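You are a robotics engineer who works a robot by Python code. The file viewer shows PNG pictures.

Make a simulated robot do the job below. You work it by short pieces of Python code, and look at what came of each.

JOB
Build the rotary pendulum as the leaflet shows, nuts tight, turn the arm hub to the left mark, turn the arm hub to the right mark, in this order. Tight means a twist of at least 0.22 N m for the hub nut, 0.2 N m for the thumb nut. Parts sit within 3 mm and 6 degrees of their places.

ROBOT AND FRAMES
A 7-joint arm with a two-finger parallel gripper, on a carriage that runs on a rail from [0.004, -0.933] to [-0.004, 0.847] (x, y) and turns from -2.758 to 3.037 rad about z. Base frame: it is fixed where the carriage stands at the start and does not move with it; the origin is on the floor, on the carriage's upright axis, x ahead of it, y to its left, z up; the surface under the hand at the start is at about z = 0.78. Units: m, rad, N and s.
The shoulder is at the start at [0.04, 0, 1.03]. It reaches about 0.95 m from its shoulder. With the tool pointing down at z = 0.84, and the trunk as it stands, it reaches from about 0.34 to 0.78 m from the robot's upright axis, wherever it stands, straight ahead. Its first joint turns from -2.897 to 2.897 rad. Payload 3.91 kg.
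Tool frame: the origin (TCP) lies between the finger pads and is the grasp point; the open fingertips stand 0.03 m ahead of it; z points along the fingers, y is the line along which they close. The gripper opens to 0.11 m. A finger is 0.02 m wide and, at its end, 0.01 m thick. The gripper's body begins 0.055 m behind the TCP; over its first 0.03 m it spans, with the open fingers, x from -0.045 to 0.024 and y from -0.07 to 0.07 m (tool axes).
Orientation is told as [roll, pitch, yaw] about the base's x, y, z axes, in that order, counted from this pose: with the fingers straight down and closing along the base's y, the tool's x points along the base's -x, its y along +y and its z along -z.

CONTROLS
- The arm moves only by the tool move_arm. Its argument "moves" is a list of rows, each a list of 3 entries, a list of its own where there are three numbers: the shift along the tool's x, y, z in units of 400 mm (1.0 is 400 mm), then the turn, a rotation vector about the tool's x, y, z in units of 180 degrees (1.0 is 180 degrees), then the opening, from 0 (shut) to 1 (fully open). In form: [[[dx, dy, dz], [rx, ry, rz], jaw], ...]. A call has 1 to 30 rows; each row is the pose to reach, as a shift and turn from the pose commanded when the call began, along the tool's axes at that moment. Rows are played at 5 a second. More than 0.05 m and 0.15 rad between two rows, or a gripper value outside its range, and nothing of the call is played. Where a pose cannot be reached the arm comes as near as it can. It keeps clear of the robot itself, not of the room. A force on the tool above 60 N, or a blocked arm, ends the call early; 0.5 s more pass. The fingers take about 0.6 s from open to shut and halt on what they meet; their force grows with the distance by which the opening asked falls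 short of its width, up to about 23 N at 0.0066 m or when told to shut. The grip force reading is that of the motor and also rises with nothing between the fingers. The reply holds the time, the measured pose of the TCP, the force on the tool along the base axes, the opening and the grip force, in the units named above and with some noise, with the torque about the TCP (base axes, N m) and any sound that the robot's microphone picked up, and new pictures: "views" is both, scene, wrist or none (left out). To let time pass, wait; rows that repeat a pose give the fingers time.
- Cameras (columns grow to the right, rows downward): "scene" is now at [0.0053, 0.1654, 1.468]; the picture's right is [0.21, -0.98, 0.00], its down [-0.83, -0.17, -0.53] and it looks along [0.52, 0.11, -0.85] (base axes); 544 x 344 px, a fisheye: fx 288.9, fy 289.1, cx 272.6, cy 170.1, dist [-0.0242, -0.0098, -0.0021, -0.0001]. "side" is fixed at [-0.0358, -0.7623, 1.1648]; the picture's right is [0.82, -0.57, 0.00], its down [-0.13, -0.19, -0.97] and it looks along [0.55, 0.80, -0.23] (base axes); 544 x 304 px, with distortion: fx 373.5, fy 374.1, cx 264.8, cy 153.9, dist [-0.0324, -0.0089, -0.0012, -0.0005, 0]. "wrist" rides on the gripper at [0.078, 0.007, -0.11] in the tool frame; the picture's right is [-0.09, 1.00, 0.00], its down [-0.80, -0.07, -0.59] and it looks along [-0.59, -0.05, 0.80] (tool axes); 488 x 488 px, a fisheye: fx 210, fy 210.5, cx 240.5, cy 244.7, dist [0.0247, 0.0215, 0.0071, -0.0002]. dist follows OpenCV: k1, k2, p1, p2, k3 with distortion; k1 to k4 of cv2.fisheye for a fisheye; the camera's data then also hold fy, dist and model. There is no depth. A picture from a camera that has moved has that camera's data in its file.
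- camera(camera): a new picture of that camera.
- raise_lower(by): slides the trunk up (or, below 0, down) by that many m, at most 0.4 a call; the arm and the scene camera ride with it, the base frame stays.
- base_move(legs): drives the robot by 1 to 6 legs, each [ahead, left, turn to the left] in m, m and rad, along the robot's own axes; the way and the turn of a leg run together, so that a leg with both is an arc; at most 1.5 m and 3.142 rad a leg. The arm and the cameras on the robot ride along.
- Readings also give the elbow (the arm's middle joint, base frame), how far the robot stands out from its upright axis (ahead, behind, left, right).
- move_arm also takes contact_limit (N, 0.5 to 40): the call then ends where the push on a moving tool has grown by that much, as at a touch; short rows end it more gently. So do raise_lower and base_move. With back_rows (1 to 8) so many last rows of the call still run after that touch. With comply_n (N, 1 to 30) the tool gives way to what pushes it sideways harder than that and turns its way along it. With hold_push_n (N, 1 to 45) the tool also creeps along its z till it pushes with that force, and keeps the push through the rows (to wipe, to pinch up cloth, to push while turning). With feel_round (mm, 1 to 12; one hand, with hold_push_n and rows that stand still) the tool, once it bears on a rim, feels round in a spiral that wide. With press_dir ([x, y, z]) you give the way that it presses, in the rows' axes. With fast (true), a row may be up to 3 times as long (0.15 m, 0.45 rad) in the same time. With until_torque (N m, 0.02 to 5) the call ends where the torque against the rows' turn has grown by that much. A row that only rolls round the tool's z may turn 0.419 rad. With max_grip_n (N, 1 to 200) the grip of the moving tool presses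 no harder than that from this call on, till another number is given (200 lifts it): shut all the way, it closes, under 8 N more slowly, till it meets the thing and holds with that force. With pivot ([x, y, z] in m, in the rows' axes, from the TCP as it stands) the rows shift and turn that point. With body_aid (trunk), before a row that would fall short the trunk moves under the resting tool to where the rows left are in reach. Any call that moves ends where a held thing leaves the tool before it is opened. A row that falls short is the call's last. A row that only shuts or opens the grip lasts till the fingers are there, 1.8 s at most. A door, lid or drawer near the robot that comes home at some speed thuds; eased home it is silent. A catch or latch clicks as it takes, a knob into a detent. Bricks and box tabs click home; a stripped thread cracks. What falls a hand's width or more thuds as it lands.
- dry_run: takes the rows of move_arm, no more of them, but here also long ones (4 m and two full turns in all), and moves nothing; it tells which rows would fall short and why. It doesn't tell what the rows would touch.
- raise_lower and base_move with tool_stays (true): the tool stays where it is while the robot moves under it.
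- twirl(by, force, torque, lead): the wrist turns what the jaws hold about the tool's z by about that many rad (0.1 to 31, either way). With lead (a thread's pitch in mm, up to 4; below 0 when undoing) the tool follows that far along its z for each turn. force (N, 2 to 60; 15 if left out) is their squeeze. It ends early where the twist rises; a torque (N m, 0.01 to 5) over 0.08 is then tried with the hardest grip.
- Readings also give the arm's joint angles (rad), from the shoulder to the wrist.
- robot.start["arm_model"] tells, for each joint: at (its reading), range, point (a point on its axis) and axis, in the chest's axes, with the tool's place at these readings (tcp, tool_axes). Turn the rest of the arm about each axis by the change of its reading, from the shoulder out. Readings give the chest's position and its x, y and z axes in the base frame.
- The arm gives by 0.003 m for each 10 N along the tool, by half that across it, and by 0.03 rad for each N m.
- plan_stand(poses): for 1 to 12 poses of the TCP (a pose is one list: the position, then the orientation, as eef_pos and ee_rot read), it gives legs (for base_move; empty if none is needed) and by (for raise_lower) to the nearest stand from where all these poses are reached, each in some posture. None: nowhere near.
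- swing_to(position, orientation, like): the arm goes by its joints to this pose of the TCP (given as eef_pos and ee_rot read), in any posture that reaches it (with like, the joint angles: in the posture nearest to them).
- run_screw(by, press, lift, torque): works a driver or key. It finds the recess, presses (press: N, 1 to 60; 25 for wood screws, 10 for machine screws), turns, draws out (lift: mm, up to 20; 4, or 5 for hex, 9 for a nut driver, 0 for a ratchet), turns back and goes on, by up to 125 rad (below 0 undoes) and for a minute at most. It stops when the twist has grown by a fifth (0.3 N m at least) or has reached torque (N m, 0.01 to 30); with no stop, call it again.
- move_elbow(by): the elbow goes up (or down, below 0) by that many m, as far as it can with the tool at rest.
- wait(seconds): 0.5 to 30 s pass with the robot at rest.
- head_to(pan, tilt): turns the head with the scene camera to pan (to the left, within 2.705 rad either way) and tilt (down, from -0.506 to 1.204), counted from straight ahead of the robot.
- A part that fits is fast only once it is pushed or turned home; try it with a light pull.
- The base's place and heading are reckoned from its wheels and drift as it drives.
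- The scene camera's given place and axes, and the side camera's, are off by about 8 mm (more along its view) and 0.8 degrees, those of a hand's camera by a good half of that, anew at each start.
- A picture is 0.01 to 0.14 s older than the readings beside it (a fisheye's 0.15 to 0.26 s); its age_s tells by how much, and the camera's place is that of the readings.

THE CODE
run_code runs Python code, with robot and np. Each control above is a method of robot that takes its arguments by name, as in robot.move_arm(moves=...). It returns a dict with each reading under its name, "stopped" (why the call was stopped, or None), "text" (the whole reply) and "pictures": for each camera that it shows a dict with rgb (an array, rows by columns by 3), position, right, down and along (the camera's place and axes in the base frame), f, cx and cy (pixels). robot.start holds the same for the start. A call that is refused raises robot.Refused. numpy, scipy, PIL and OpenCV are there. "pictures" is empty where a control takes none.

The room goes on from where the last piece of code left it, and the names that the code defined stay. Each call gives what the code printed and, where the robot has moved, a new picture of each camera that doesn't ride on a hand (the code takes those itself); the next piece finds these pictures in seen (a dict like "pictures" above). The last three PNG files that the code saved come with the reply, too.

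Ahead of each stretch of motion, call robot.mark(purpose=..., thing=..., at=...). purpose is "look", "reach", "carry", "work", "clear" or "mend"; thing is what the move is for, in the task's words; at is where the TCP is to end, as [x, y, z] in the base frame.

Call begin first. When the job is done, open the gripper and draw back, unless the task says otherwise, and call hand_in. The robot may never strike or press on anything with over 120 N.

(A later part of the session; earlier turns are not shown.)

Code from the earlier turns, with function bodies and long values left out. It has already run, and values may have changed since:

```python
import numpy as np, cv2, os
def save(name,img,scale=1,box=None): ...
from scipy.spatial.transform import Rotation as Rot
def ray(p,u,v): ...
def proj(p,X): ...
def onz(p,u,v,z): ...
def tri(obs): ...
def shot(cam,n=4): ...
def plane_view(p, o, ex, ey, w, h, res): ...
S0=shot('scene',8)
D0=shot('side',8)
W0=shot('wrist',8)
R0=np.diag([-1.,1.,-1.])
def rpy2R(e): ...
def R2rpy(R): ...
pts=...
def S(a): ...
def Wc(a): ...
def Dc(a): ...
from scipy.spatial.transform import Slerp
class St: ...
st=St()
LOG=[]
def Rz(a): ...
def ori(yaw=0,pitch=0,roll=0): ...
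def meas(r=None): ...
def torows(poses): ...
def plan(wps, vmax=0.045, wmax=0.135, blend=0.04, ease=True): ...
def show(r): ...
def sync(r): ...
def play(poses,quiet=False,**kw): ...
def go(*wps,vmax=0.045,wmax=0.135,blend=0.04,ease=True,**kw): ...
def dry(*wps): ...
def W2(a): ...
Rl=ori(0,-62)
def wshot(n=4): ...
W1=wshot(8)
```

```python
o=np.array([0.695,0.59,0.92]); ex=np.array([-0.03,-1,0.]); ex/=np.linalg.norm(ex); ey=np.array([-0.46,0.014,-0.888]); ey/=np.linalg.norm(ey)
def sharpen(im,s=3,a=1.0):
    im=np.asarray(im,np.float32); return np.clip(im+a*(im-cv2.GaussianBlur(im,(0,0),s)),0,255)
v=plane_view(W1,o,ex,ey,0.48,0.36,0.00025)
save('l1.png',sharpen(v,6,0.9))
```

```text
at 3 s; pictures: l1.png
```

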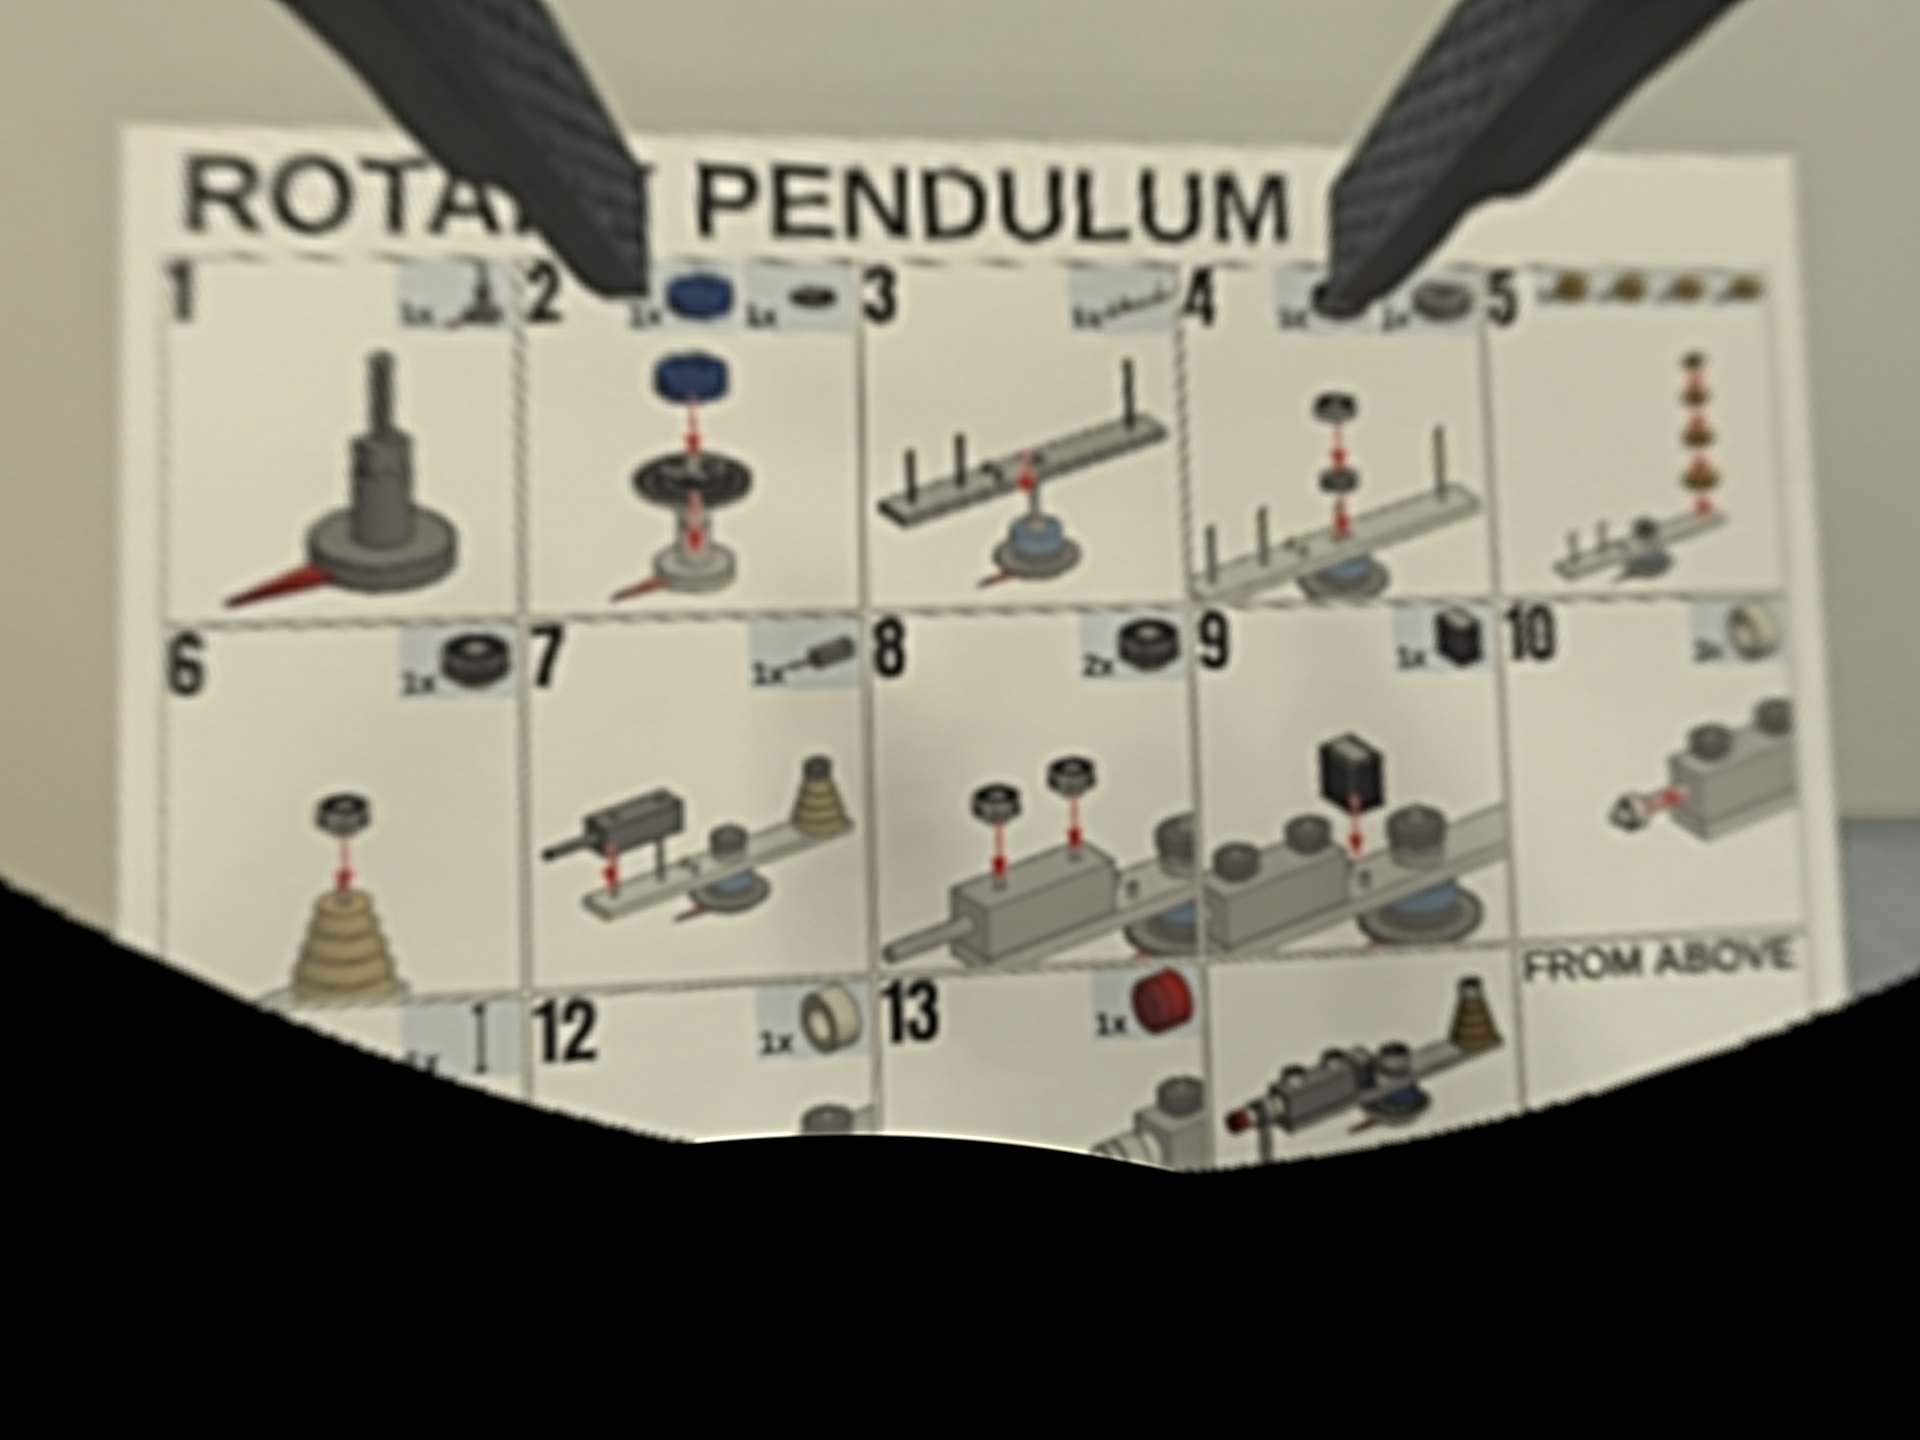

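```python
robot.mark(purpose='look',thing='leaflet',at=[0.61,0.54,0.935])
r=go(([0.61,0.54,0.935],ori(0,-30),None))
W2_=wshot(8)
save('w2.png',np.rot90(W2_['rgb'],2),3)
v=plane_view(W2_,o+ey*0.07,ex,ey,0.48,0.24,0.00025)
save('l2.png',sharpen(v,6,0.9))
```

```text
t 5.0 pos [0.6096, 0.5408, 0.9347] rpy [ -0.11 -29.97   0.17] F [1.0, -1.6, 0.3] T [-0.03, -0.01, 0.04] w 0.1097 g 0.1 | stopped: None
    ["joints allow a turn about the tool's z of: [2.094, -4.189]"]
    meas-cmd mm [-0.4  0.8 -0.3] deg [-0.1   0.03  0.11] q [-0.787, 1.114, 0.204, 0.721, -0.672, 1.04, 1.114]
at 5 s; pictures: scene, side, w2.png, l2.png
```

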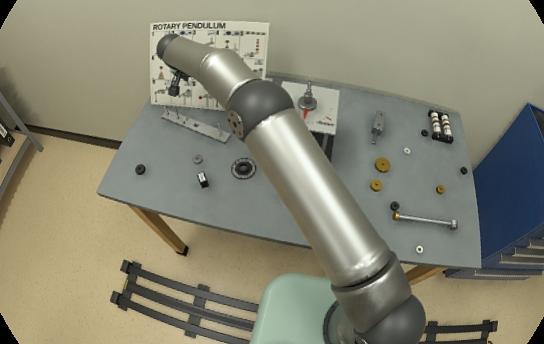

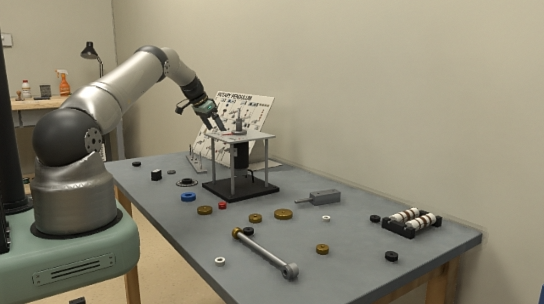

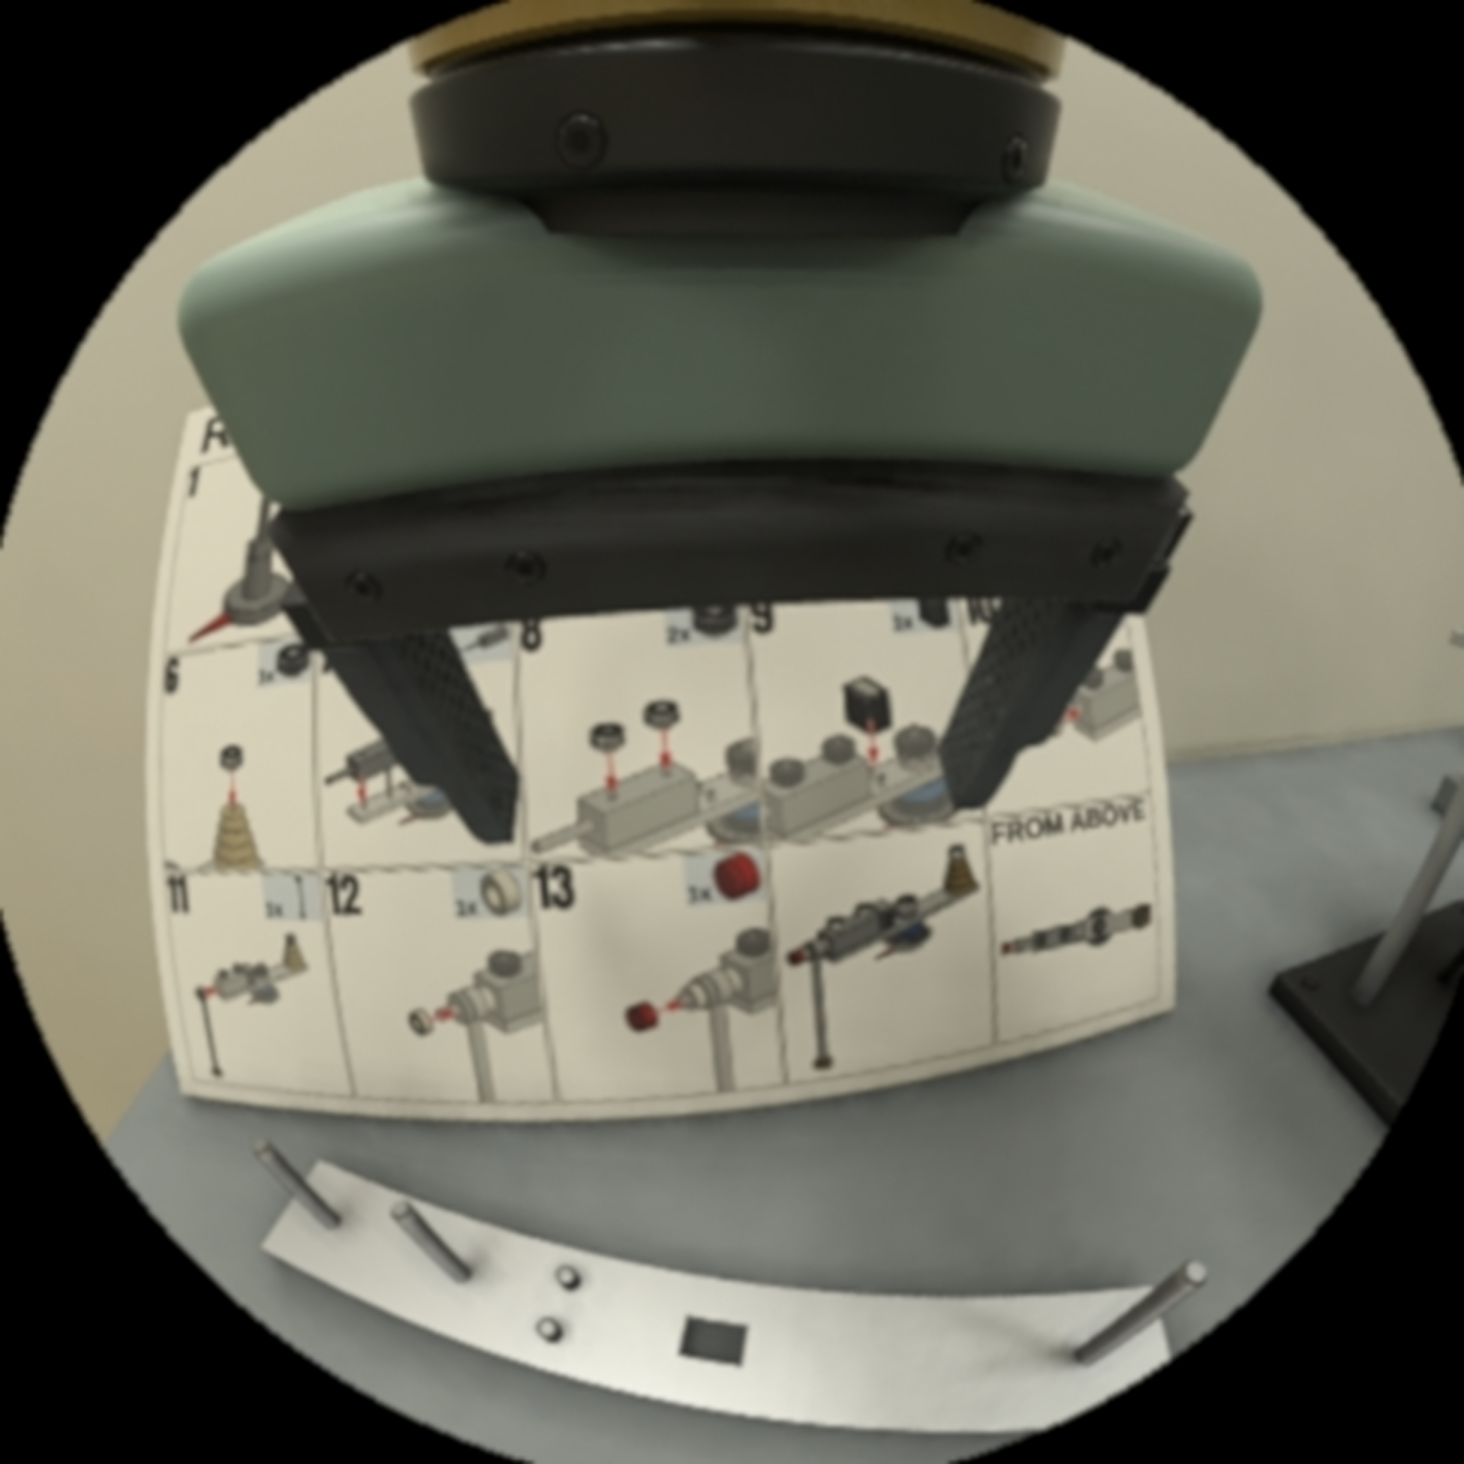

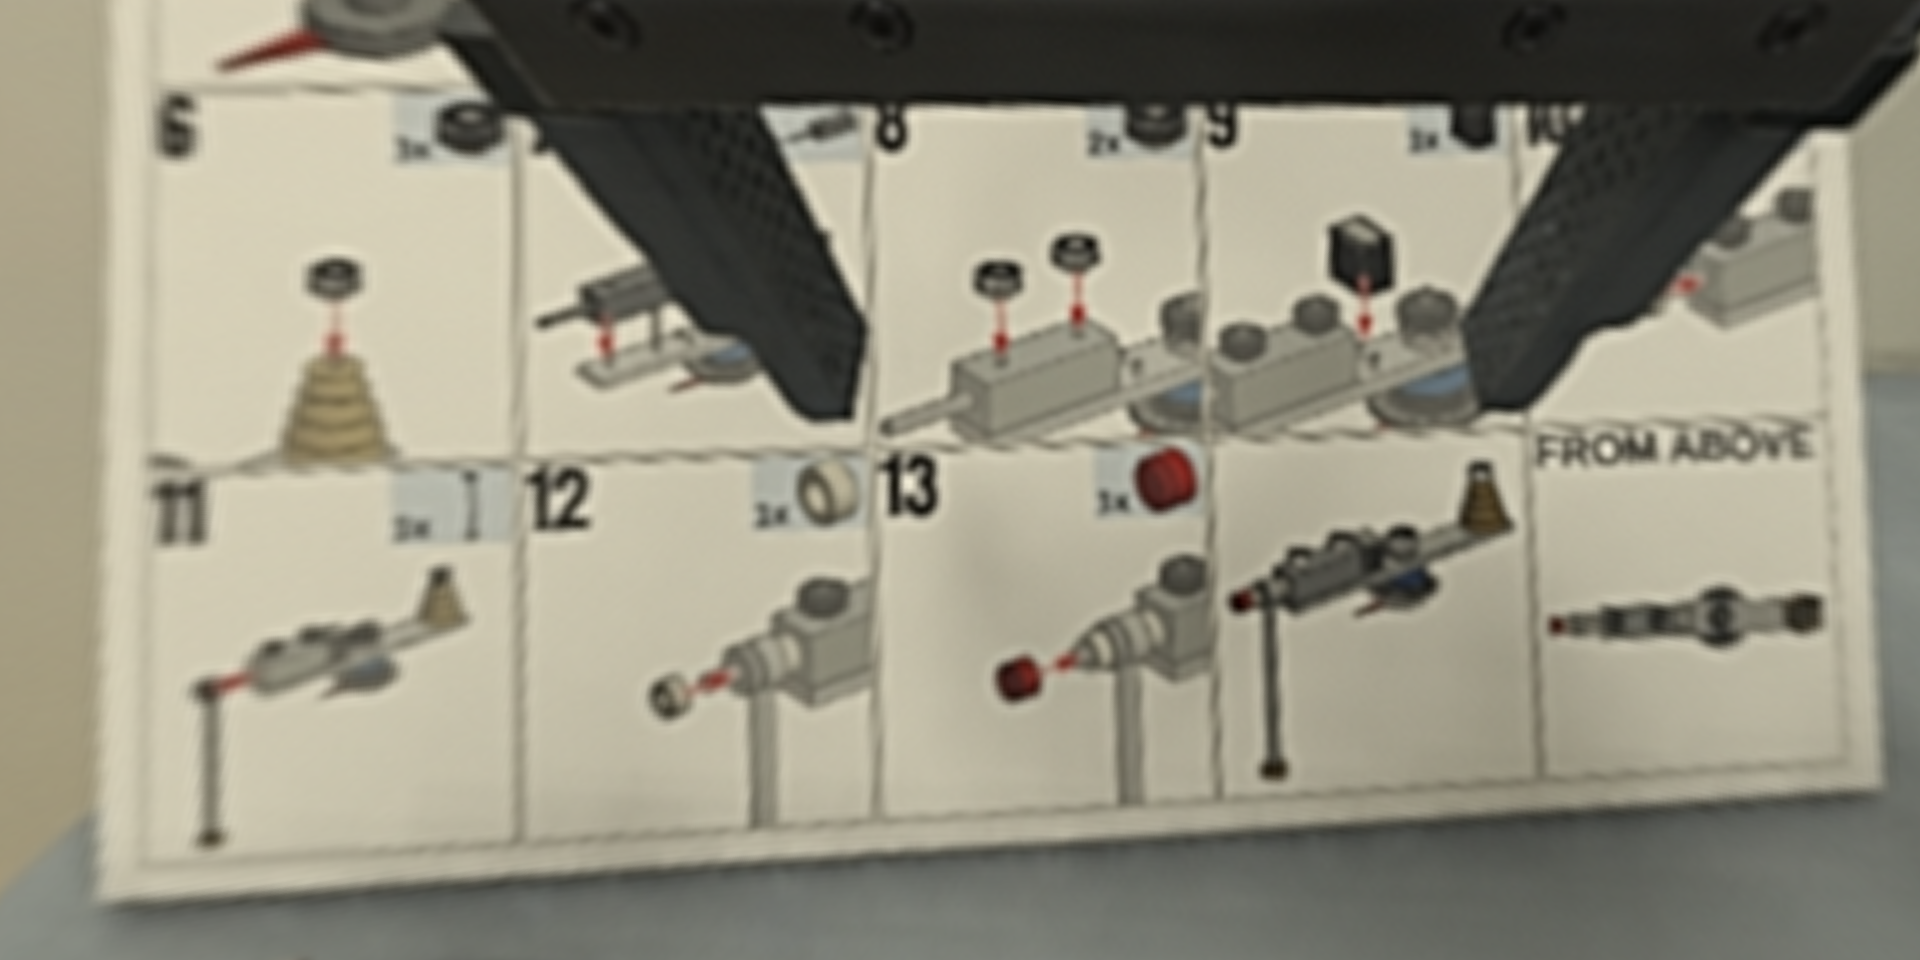

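```python
robot.mark(purpose='reach',thing='encoder disc',at=[0.42,0.363,0.90])
r=go(([0.50,0.46,0.945],ori(-15,-10),0.8),([0.42,0.365,0.91],ori(-45),0.55),blend=0.06)
W3=wshot(8)
save('w3.png',np.rot90(W3['rgb'],2),3)
def camR(p): return np.stack([p['right'],p['down'],p['along']],1)
for p in (W0,W1,W2_,W3):
    print(p['R'].T@(p['position']-p['tcp'])*1000, np.degrees(Rot.from_matrix(p['R'].T@camR(p)).as_rotvec()))
```

```text
t 7.5 pos [0.4203, 0.3642, 0.9086] rpy [ -0.06  -0.17 -45.15] F [-0.3, 0.1, -0.7] T [-0.03, 0.0, 0.0] w 0.06 g 0.0 | stopped: None
    ["joints allow a turn about the tool's z of: [2.269, -5.411]"]
    meas-cmd mm [ 0.3 -0.8 -1.4] deg [-0.16 -0.08 -0.15] q [-0.531, 0.59, 0.314, 1.745, -0.236, 0.843, 1.74]
[  77.4864    6.9654 -110.3931] [-27.6243 -30.2238  91.6321]
[  79.2074    6.5475 -109.4925] [-27.542  -30.3339  91.4173]
[  79.0524    5.2513 -107.9208] [-27.6405 -30.2863  91.5097]
[  77.5416    6.8294 -109.84  ] [-27.5982 -30.0465  91.6629]
at 7 s; pictures: scene, side, w3.png
```

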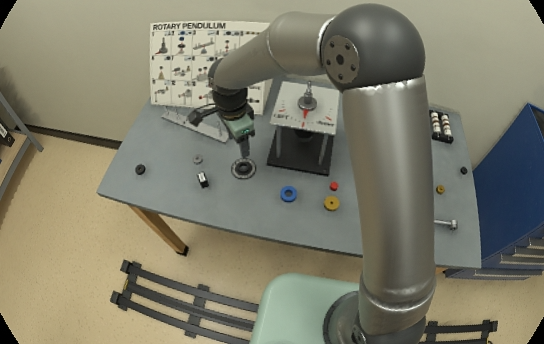

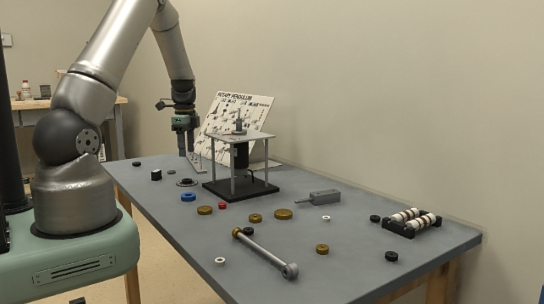

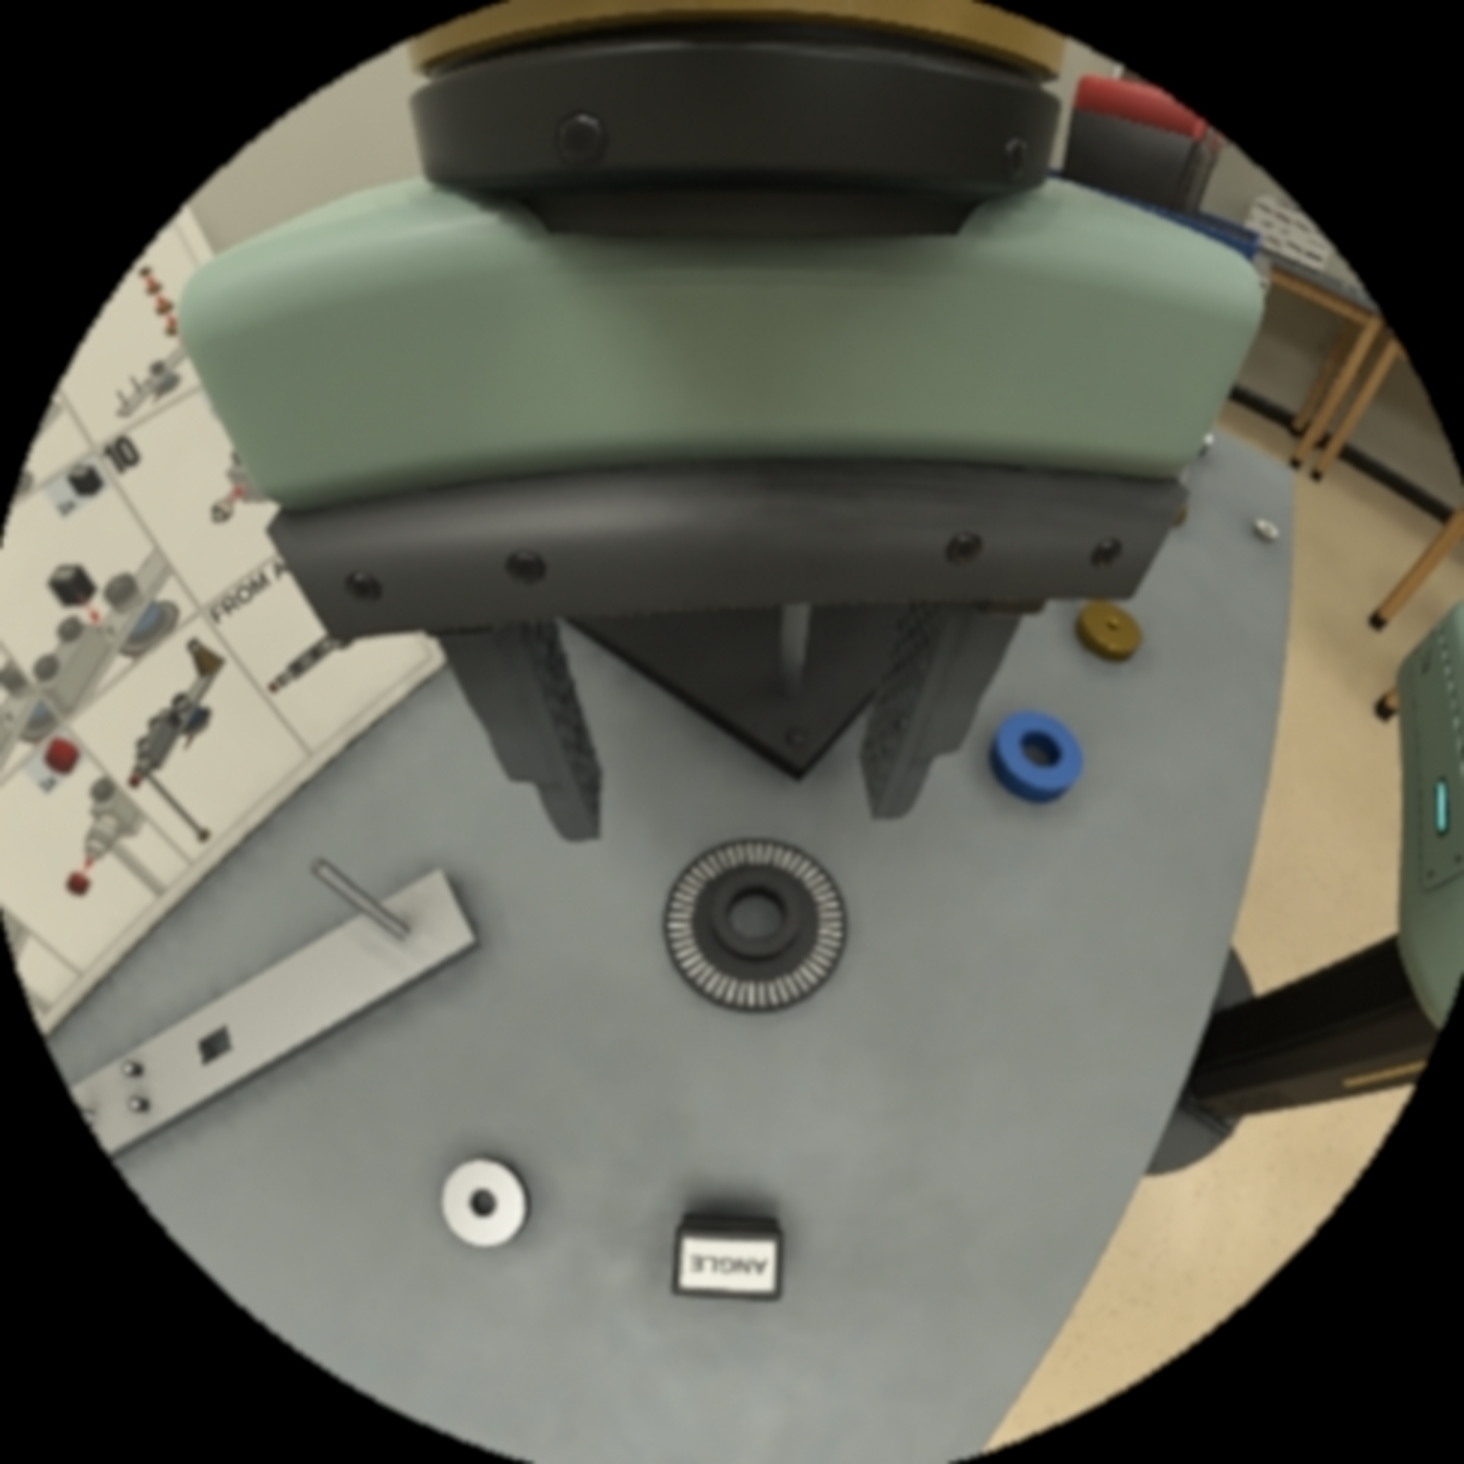

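```python
W0['cmd']=(np.array([0.4837,0.1045,1.2411]),R0)
for p in (W0,W1,W2_,W3):
    c,R=p['cmd']
    print(R.T@(p['position']-c)*1000, np.degrees(Rot.from_matrix(R.T@camR(p)).as_rotvec()))
print(robot.start['text'][-1500:])
print(robot.camera(camera='wrist')['text'])
def top(p,c,z,w=0.1,res=0.0002,h=None):
    # view from above: picture up = +x, right = -y
    return plane_view(p,[c[0],c[1],z],[0,-1,0],[-1,0,0],w,h or w,res)
a=top(W0,(0.5,0.5),0.785,0.5,0.0006,0.4);b=top(W2_,(0.5,0.5),0.785,0.5,0.0006,0.4);c=top(W3,(0.5,0.5),0.785,0.5,0.0006,0.4)
save('t.png',np.vstack([np.hstack([a,b]),np.hstack([c,(b+c)/2])]))
```

```text
[  78.4    6.8 -109.4] [-27.6897 -30.1431  91.5416]
[  79.0348    7.6    -112.006 ] [-27.4702 -29.8476  91.5709]
[  79.4979    5.9    -107.9056] [-27.6201 -30.2358  91.3637]
[  77.0746    6.7882 -108.2   ] [-27.6673 -30.2679  91.7577]
time: 0.0
eef_pos: [0.4828, 0.1046, 1.2401]
ee_rot: [0.001, 0.0, 0.002]
wrist_force: [-0.3, 0.2, 0.8]
wrist_torque: [-0.03, 0.0, -0.01]
width: 0.1097
grasp_force: 0.0
joint angles: [-0.129, 0.159, 0.12, 1.389, -0.019, 1.595, 0.248]
elbow: [0.1348, 0.0198, 1.3992]
trunk travel left (down, up): [-0.475, 0.115]
robot x, y, heading: [0.0001, -0.0015, 0.0]
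stands out: [0.531, 0.209, 1.058, 1.143]
chest position: [0.0, -0.0009, 1.0303]
chest axes: [[1.0, 0.0, 0.0], [0.0, 1.0, 0.0], [0.0, 0.0, 1.0]]
head pan, tilt: [0.208, 1.012]
taken
at 7 s; pictures: t.png
```

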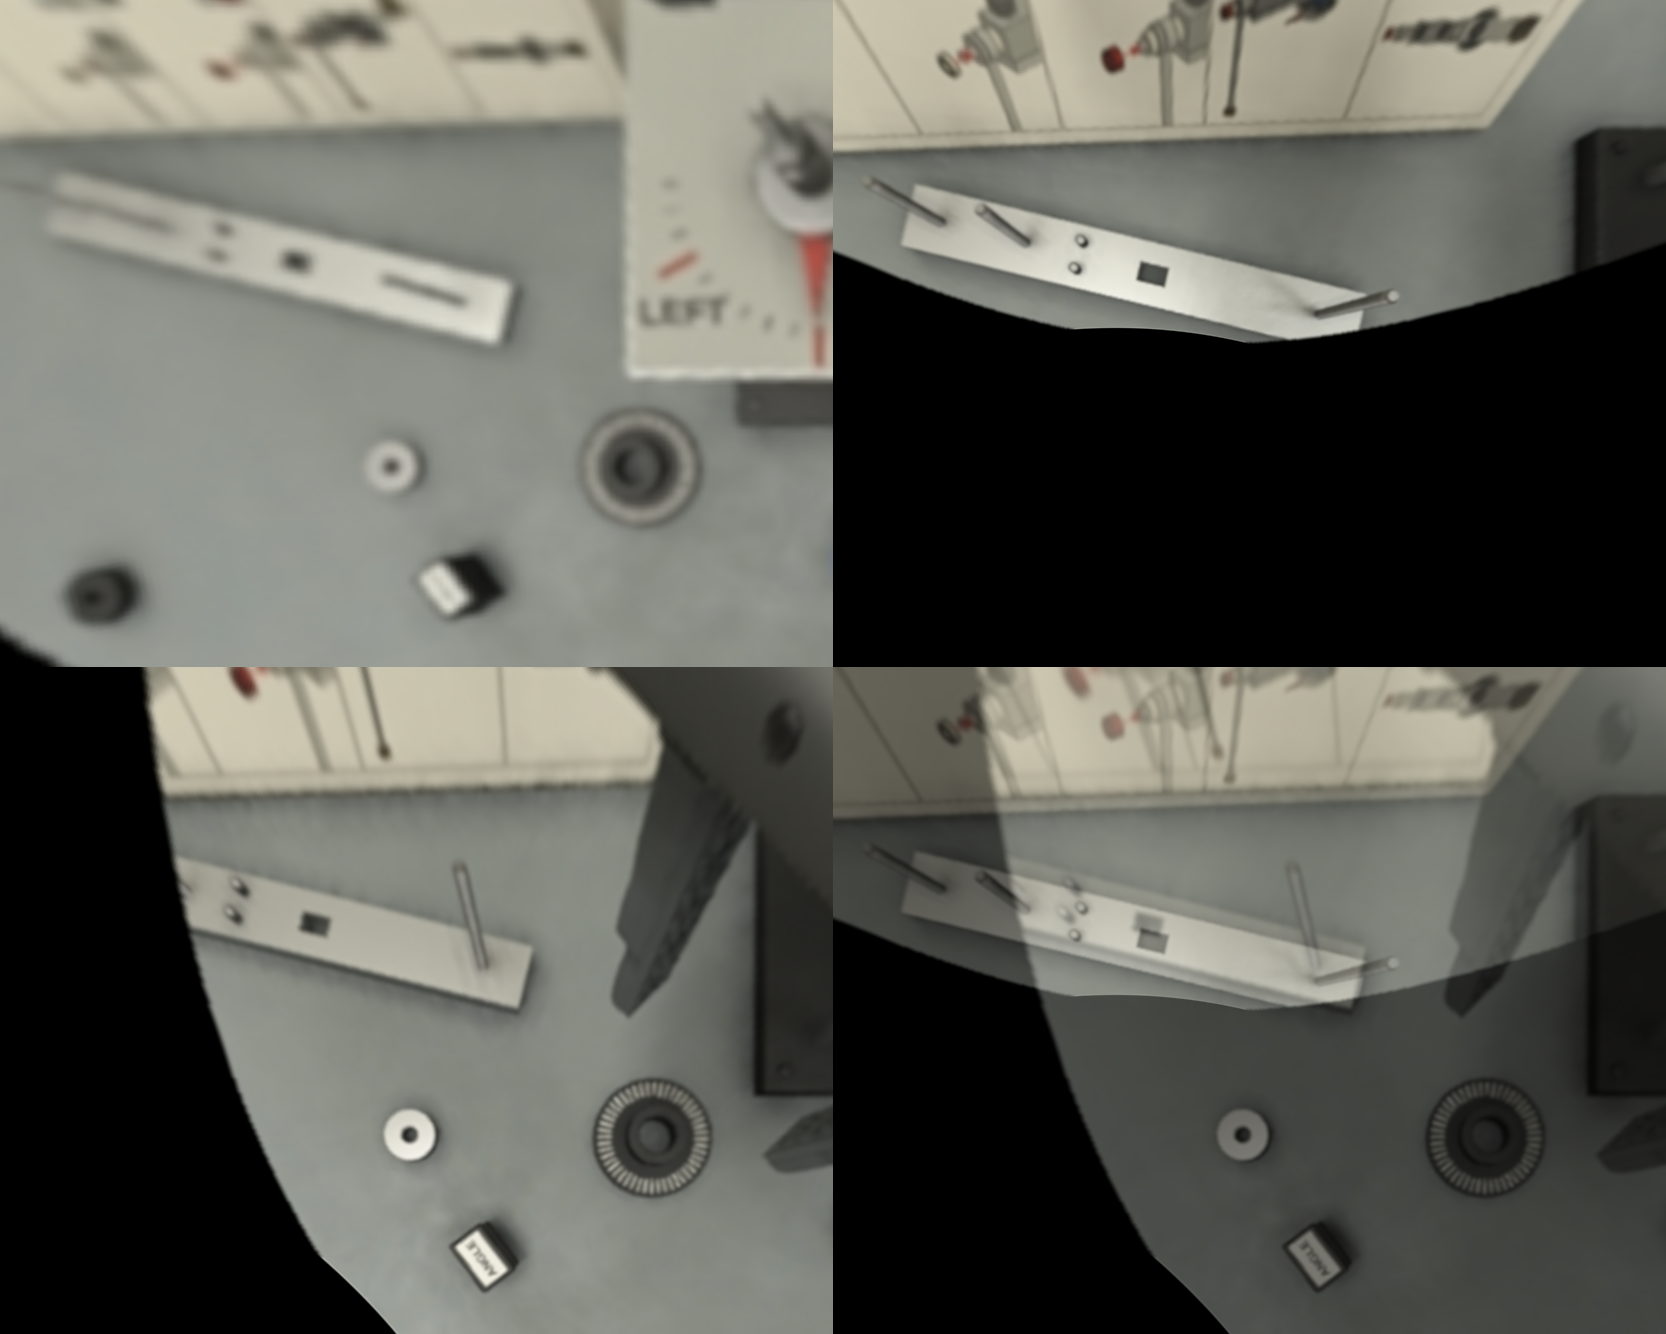

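```python
from scipy.optimize import least_squares
def R3(a): return (487-((a[0]+.5)/3-.5),487-((a[1]+.5)/3-.5))
VW={'W0':W0,'W1':W1,'W2':W2_,'W3':W3}
OBS={}
def add(v,d,f):
    for k,a in d.items(): OBS.setdefault(k,{})[v]=np.array(f(a),float)
add('W1',dict(Licon=(922,1332),Lsens=(1041,1122),Ln8a=(768,1193),Ln8b=(828,1164),Ln6=(294,1175),Lfcap=(995,1413),Lblue=(535,890)),R3)
add('W2',dict(Licon=(737,876),Lsens=(867,704),Ln8a=(607,736),Ln8b=(661,713),Ln6=(231,757),Lfcap=(795,957),Lbob=(823,1061),Lcap=(641,1016),sq=(714,1340),pin1=(567,1276),pin2=(549,1329),stop=(1195,1272),sbase=(1085,1356),BL=(183,1093)),R3)
add('W3',dict(Licon=(61,755),Lsens=(72,585),Lfcap=(135,780),Lbob=(204,834),Lcap=(78,883),sq=(215,1045),pin1=(131,1068),pin2=(138,1104),stop=(319,866),sbase=(404,932),washer=(484,1202),disc=(756,925),label=(729,1265),blue=(1039,748),w2=(1111,624),sp2=(1267,528),pc1=(441,871),pc2=(476,938)),R3)
add('W0',dict(Licon=(1333,628),Lsens=(1302,697),Lblue=(1515,805),Lcap=(1347,578),sq=(1335,442),washer=(1299,273),disc=(1111,253),label=(1271,162),blue=(903,160),w2=(708,166),sp2=(286,104),pc1=(1198,416),pc2=(1216,370),BL=(1511,541)),Wc)
MT0=np.array([0.078,0.0066,-0.1096]); MR0=Rot.from_rotvec(np.radians([-27.60,-30.22,91.55])).as_matrix()
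def toolpose(p):
    # tool pose from the camera's given pose and the TCP reading, averaged
    Rc=camR(p)@MR0.T; u,_,vt=np.linalg.svd(Rc+p['R']); R=u@vt
    return 0.5*(p['position']-R@MT0+p['tcp']),R
def mkcam(p,t,R,m):
    Rc=R@Rot.from_rotvec(m[3:6]).as_matrix()@MR0
    q=dict(p); q['position']=t+R@(MT0+m[:3]); q['right'],q['down'],q['along']=Rc[:,0],Rc[:,1],Rc[:,2]; q['t']=t; q['Rt']=R; return q
def BA(OBS,VW,sig=0.5,extra=None,sp=0.0006,sr=0.0015):
    vs=list(VW); ks=[k for k in OBS if len(OBS[k])>=2]
    TP={v:toolpose(VW[v]) for v in vs}
    X0=np.array([tri([(VW[v],*a) for v,a in OBS[k].items()])[0] for k in ks])
    def cams(x): return {v:mkcam(VW[v],TP[v][0]+x[6+6*i:9+6*i],Rot.from_rotvec(x[9+6*i:12+6*i]).as_matrix()@TP[v][1],x[:6]) for i,v in enumerate(vs)}
    n0=6+6*len(vs)
    idx={v:[i for i,k in enumerate(ks) if v in OBS[k]] for v in vs}
    ob={v:np.array([OBS[ks[i]][v] for i in idx[v]]).reshape(-1,2) for v in vs}
    def f(x):
        C=cams(x); X=x[n0:].reshape(-1,3); r=[x[:3]/0.005,x[3:6]/0.009,(x[6:n0].reshape(-1,6)/np.array([sp]*3+[sr]*3)).ravel()]
        for v in vs:
            if idx[v]: r.append(((proj(C[v],X[idx[v]])-ob[v])/sig).ravel())
        if extra: r.append(extra(x[:6]))
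        return np.concatenate(r)
    s=least_squares(f,np.r_[np.zeros(n0),X0.ravel()],loss='soft_l1',f_scale=2,x_scale=0.001)
    C=cams(s.x); X=dict(zip(ks,s.x[n0:].reshape(-1,3)))
    cov=np.linalg.inv(s.jac.T@s.jac)
    print('mount mm',s.x[:3]*1000,'+-',np.sqrt(np.diag(cov))[:3]*1000,'deg',np.degrees(s.x[3:6]),'+-',np.degrees(np.sqrt(np.diag(cov))[3:6]))
    for i,v in enumerate(vs): print(v,s.x[6+6*i:9+6*i]*1000,np.degrees(s.x[9+6*i:12+6*i]), 'rms px',np.sqrt(np.mean((proj(C[v],s.x[n0:].reshape(-1,3)[idx[v]])-ob[v])**2)) if idx[v] else None)
    return s.x[:6],C,X
MM,C,X=BA(OBS,VW,0.6)
for k in X: print(k,X[k],{v:np.round(proj(C[v],X[k])-a,1).tolist() for v,a in OBS[k].items()})
```

```text
mount mm [-0.2528 -2.0029 -0.2299] +- [1.3186 1.7558 1.6493] deg [ 0.6696  0.3947 -0.3048] +- [0.1424 0.2612 0.2311]
W0 [-0.0698  0.0138  0.0134] [-0.0258  0.0065 -0.0024] rms px 0.3922296952954239
W1 [-0.0727 -0.1558 -0.0827] [-0.0114  0.0039  0.0077] rms px 0.12173485814254444
W2 [0.1878 0.1505 0.088 ] [ 0.028  -0.0158 -0.0179] rms px 0.12770365947825904
W3 [-0.0433 -0.0087 -0.0187] [0.0074 0.0149 0.0273] rms px 0.14915093765202417
Licon [0.6567 0.5369 0.8611] {'W1': [-0.2, 0.1], 'W2': [0.3, 0.1], 'W3': [-0.2, -0.2], 'W0': [0.2, 0.3]}
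Lsens [0.6858 0.4874 0.9083] {'W1': [0.1, -0.3], 'W2': [-0.0, -0.0], 'W3': [-0.1, 0.4], 'W0': [0.5, 0.1]}
Ln8a [0.6793 0.5772 0.9048] {'W1': [-0.0, 0.0], 'W2': [0.0, -0.0]}
Ln8b [0.6827 0.5587 0.9105] {'W1': [-0.0, 0.0], 'W2': [0.0, -0.0]}
Ln6 [0.6732 0.7265 0.9081] {'W1': [0.2, -0.1], 'W2': [-0.2, 0.1]}
Lfcap [0.6428 0.5185 0.8345] {'W1': [0.0, 0.2], 'W2': [-0.1, -0.0], 'W3': [0.0, -0.2]}
Lblue [0.7276 0.6491 0.9954] {'W1': [-0.0, -0.0], 'W0': [0.1, 0.0]}
Lbob [0.6232 0.5105 0.7993] {'W2': [0.0, -0.0], 'W3': [0.0, 0.0]}
Lcap [0.6332 0.5726 0.8202] {'W2': [-0.0, 0.0], 'W3': [-0.1, -0.0], 'W0': [0.2, 0.1]}
sq [0.5336 0.5542 0.7908] {'W2': [-0.0, 0.0], 'W3': [-0.0, -0.1], 'W0': [0.1, 0.2]}
pin1 [0.5519 0.5948 0.7953] {'W2': [-0.1, 0.1], 'W3': [0.0, -0.2]}
pin2 [0.5361 0.5985 0.7952] {'W2': [-0.1, 0.1], 'W3': [0.0, -0.1]}
stop [0.5096 0.4566 0.8568] {'W2': [0.1, -0.3], 'W3': [0.1, 0.5]}
sbase [0.5097 0.4569 0.7925] {'W2': [-0.1, 0.2], 'W3': [-0.0, -0.3]}
BL [0.6022 0.7678 0.7933] {'W2': [0.3, 0.3], 'W0': [-1.8, -0.5]}
washer [0.4134 0.4998 0.7887] {'W3': [-0.0, -0.0], 'W0': [0.0, 0.1]}
disc [0.4128 0.3563 0.7812] {'W3': [0.0, 0.0], 'W0': [-0.0, -0.1]}
label [0.3433 0.4542 0.811 ] {'W3': [0.0, 0.0], 'W0': [0.0, -0.0]}
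blue [0.3592 0.2145 0.7955] {'W3': [-0.1, -0.0], 'W0': [0.0, 0.2]}
w2 [0.3567 0.0973 0.7945] {'W3': [0.1, 0.0], 'W0': [-0.0, -0.1]}
sp2 [ 0.2668 -0.1617  0.7932] {'W3': [0.2, 0.1], 'W0': [-0.0, -0.2]}
pc1 [0.5212 0.4289 0.7902] {'W3': [-0.0, -0.0], 'W0': [0.0, 0.0]}
pc2 [0.4856 0.4359 0.7939] {'W3': [0.2, 0.0], 'W0': [-0.3, -0.4]}
at 7 s; pictures: none, as the robot has not moved
```

```python
def cal(p,m=None):
    t,R=toolpose(p); return mkcam(p,t,R,MM if m is None else m)
def toolcam(p,m=None): return mkcam(p,np.zeros(3),np.eye(3),MM if m is None else m)
def zoom(p,cu,cv,hw,hh=None,sc=10,pts=(),lines=(),gain=1.0,gamma=1.0,flip=True,sh=0.0):
    hh=hh or hw
    W=int(2*hw*sc);H=int(2*hh*sc); s=-1 if flip else 1
    gx,gy=np.meshgrid(cu+s*(np.arange(W)-W/2)/sc,cv+s*(np.arange(H)-H/2)/sc)
    im=cv2.remap(np.asarray(p['rgb'],np.float32),gx.astype(np.float32),gy.astype(np.float32),cv2.INTER_CUBIC)
    if sh: im=sharpen(im,1.3*sc,sh)
    im=np.ascontiguousarray(np.clip(255*(np.clip(im*gain,0,255)/255)**gamma,0,255).astype(np.uint8))
    def m(uv): return (np.asarray(uv)-[cu,cv])*s*sc+[W/2,H/2]
    for X_ in pts:
        q=m(proj(p,X_)); cv2.drawMarker(im,(int(round(q[0])),int(round(q[1]))),(255,0,0),cv2.MARKER_CROSS,12,1)
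    for i,L in enumerate(lines):
        q=m(proj(p,np.asarray(L)))
        cv2.polylines(im,[np.round(q*16).astype(np.int32)],False,[(255,0,0),(0,255,0),(0,255,255),(255,0,255),(255,255,0)][i%5],1,cv2.LINE_AA,4)
    zoom.inv=lambda x,y,W=W,H=H,s=s:(cu+s*(x-W/2)/sc,cv+s*(y-H/2)/sc)
    return im
def fingerlines(w):
    return [[(0.01,s*w/2,-0.02),(0.01,s*w/2,0.03),(-0.01,s*w/2,0.03),(-0.01,s*w/2,-0.02)] for s in(1,-1)]+[[(0.01,s*w/2,0.03),(0.01,s*(w/2+0.01),0.03),(0.01,s*(w/2+0.01),0.01)] for s in (1,-1)]
def dens(L,n=10):
    L=np.asarray(L,float); return np.vstack([np.linspace(L[i],L[i+1],n) for i in range(len(L)-1)])
a=zoom(toolcam(W3),242,240,95,45,9,lines=[dens(l) for l in fingerlines(0.0603)],gamma=0.7)
b=zoom(toolcam(W2_),242,240,95,45,9,lines=[dens(l) for l in fingerlines(0.11)],gamma=0.7)
save('t.png',np.vstack([a,b]))
```

```text
at 7 s; pictures: t.png
```

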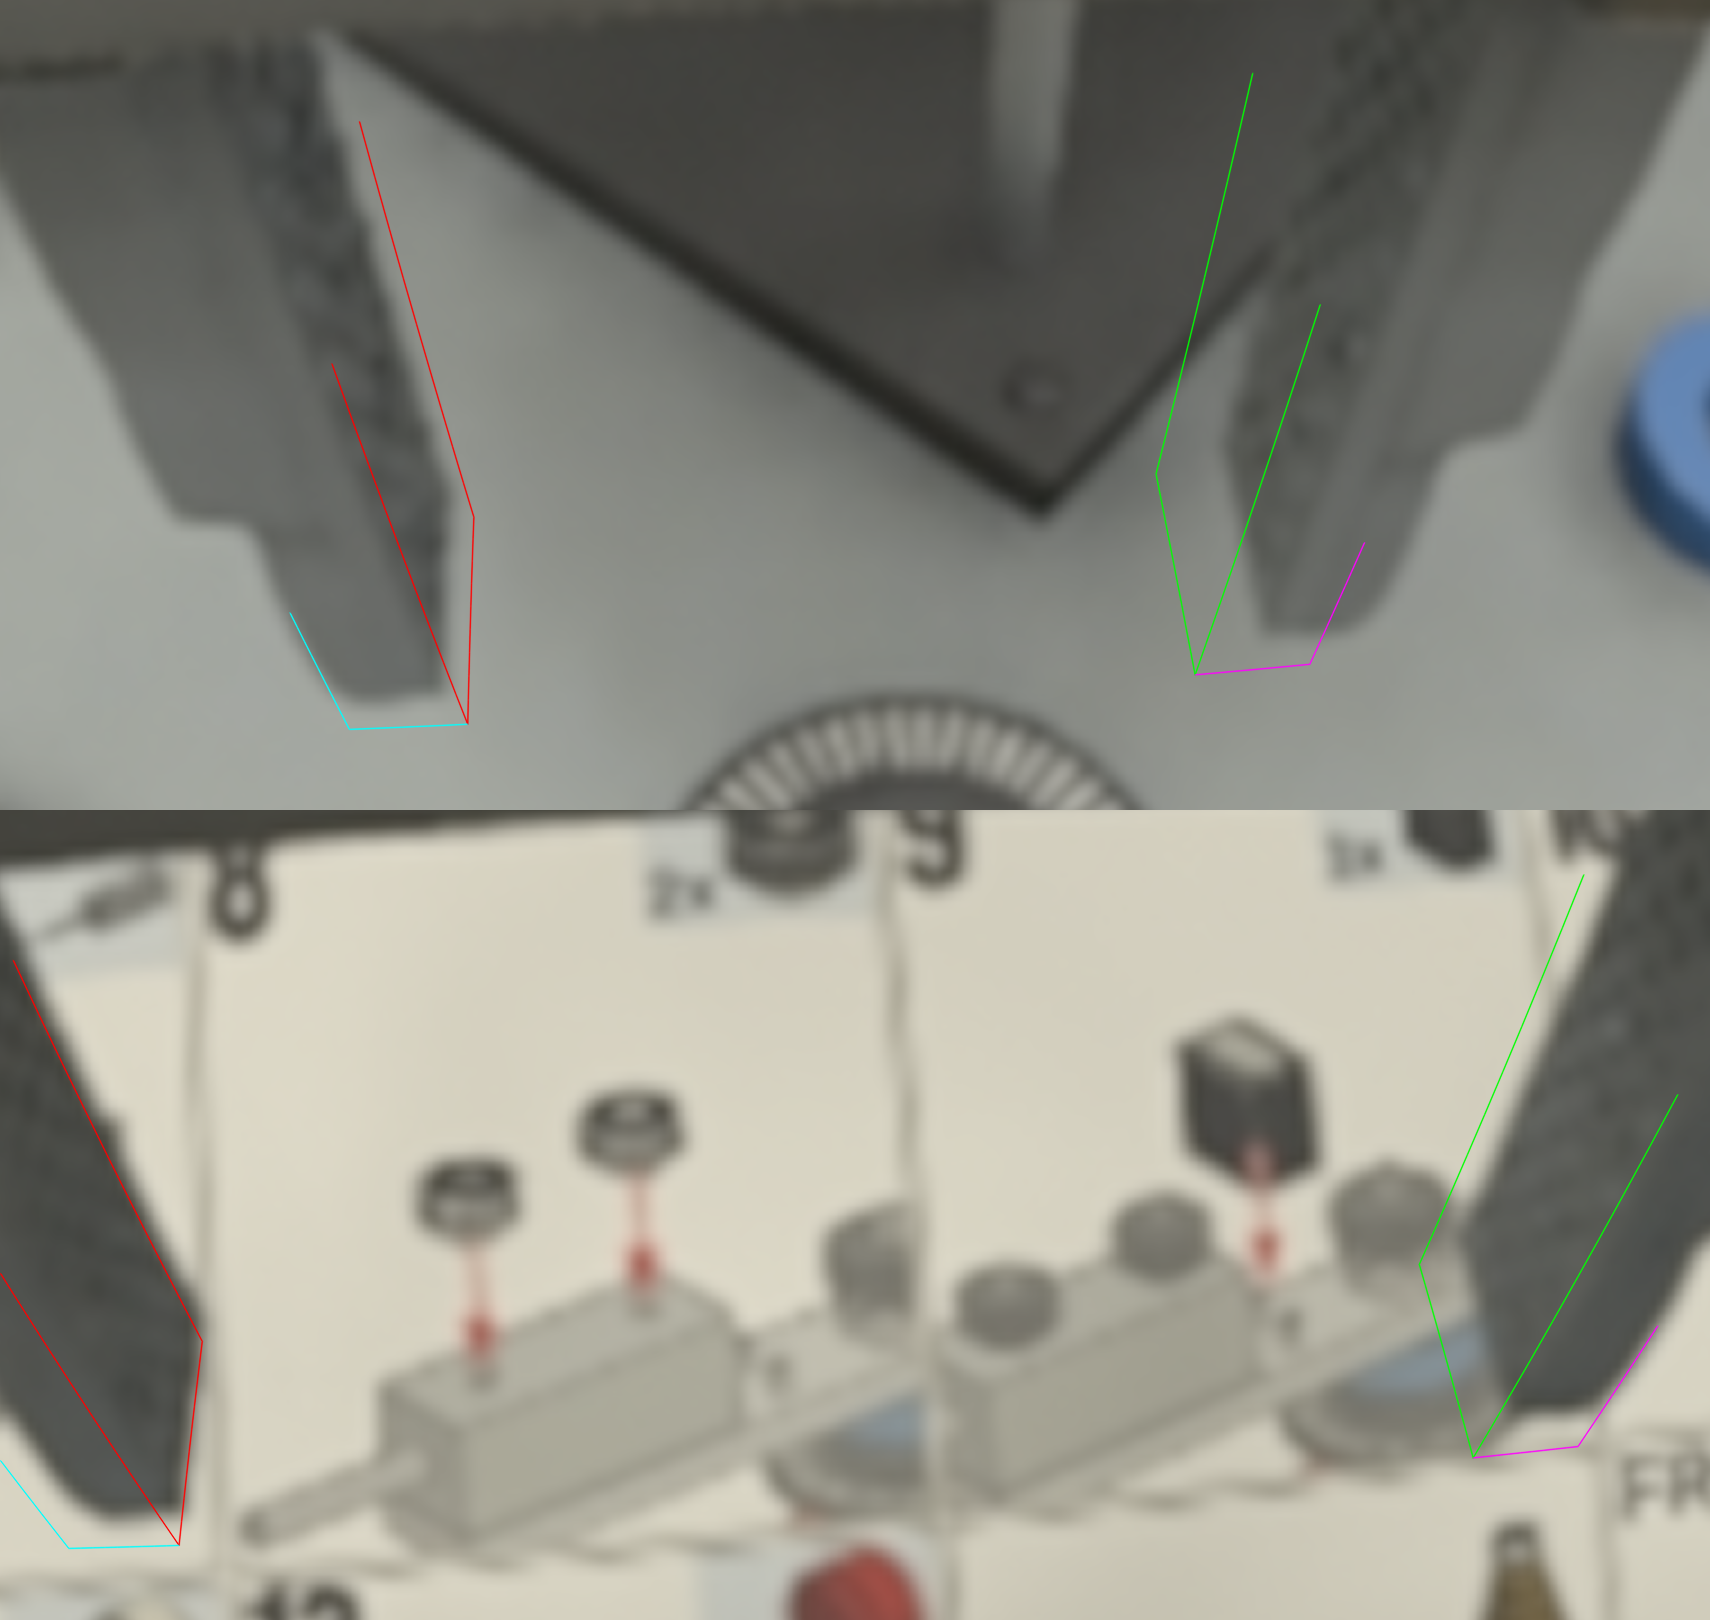

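```python
W3b=wshot(4)
print(W3b['age_s'],W3b['position'],W3['position'],np.abs(W3b['rgb']-W3['rgb']).mean())
r=robot.wait(seconds=0.5); st.last=r; show(r)
W3c=wshot(6)
print(W3c['age_s'],W3c['position'],np.abs(W3c['rgb']-W3['rgb']).mean())
a=zoom(toolcam(W3b),242,240,95,45,9,lines=[dens(l) for l in fingerlines(0.0603)],gamma=0.7)
b=zoom(toolcam(W3c),242,240,95,45,9,lines=[dens(l) for l in fingerlines(0.0603)],gamma=0.7)
save('t.png',np.vstack([a,b]))
```

```text
0.211 [0.3703 0.4243 1.0182] [0.3703 0.4243 1.0182] 6.128375408716295
t 8.0 pos [0.4205, 0.3642, 0.9087] rpy [ -0.06  -0.23 -45.15] F [0.3, 0.3, 0.2] T [0.01, -0.01, 0.0] w 0.06 g 0.0 | stopped: None
    ['mean force: [-0.16, 0.07, -0.26]']
0.223 [0.3703 0.4244 1.0182] 6.785125456306549
at 8 s; pictures: scene, side, t.png
```

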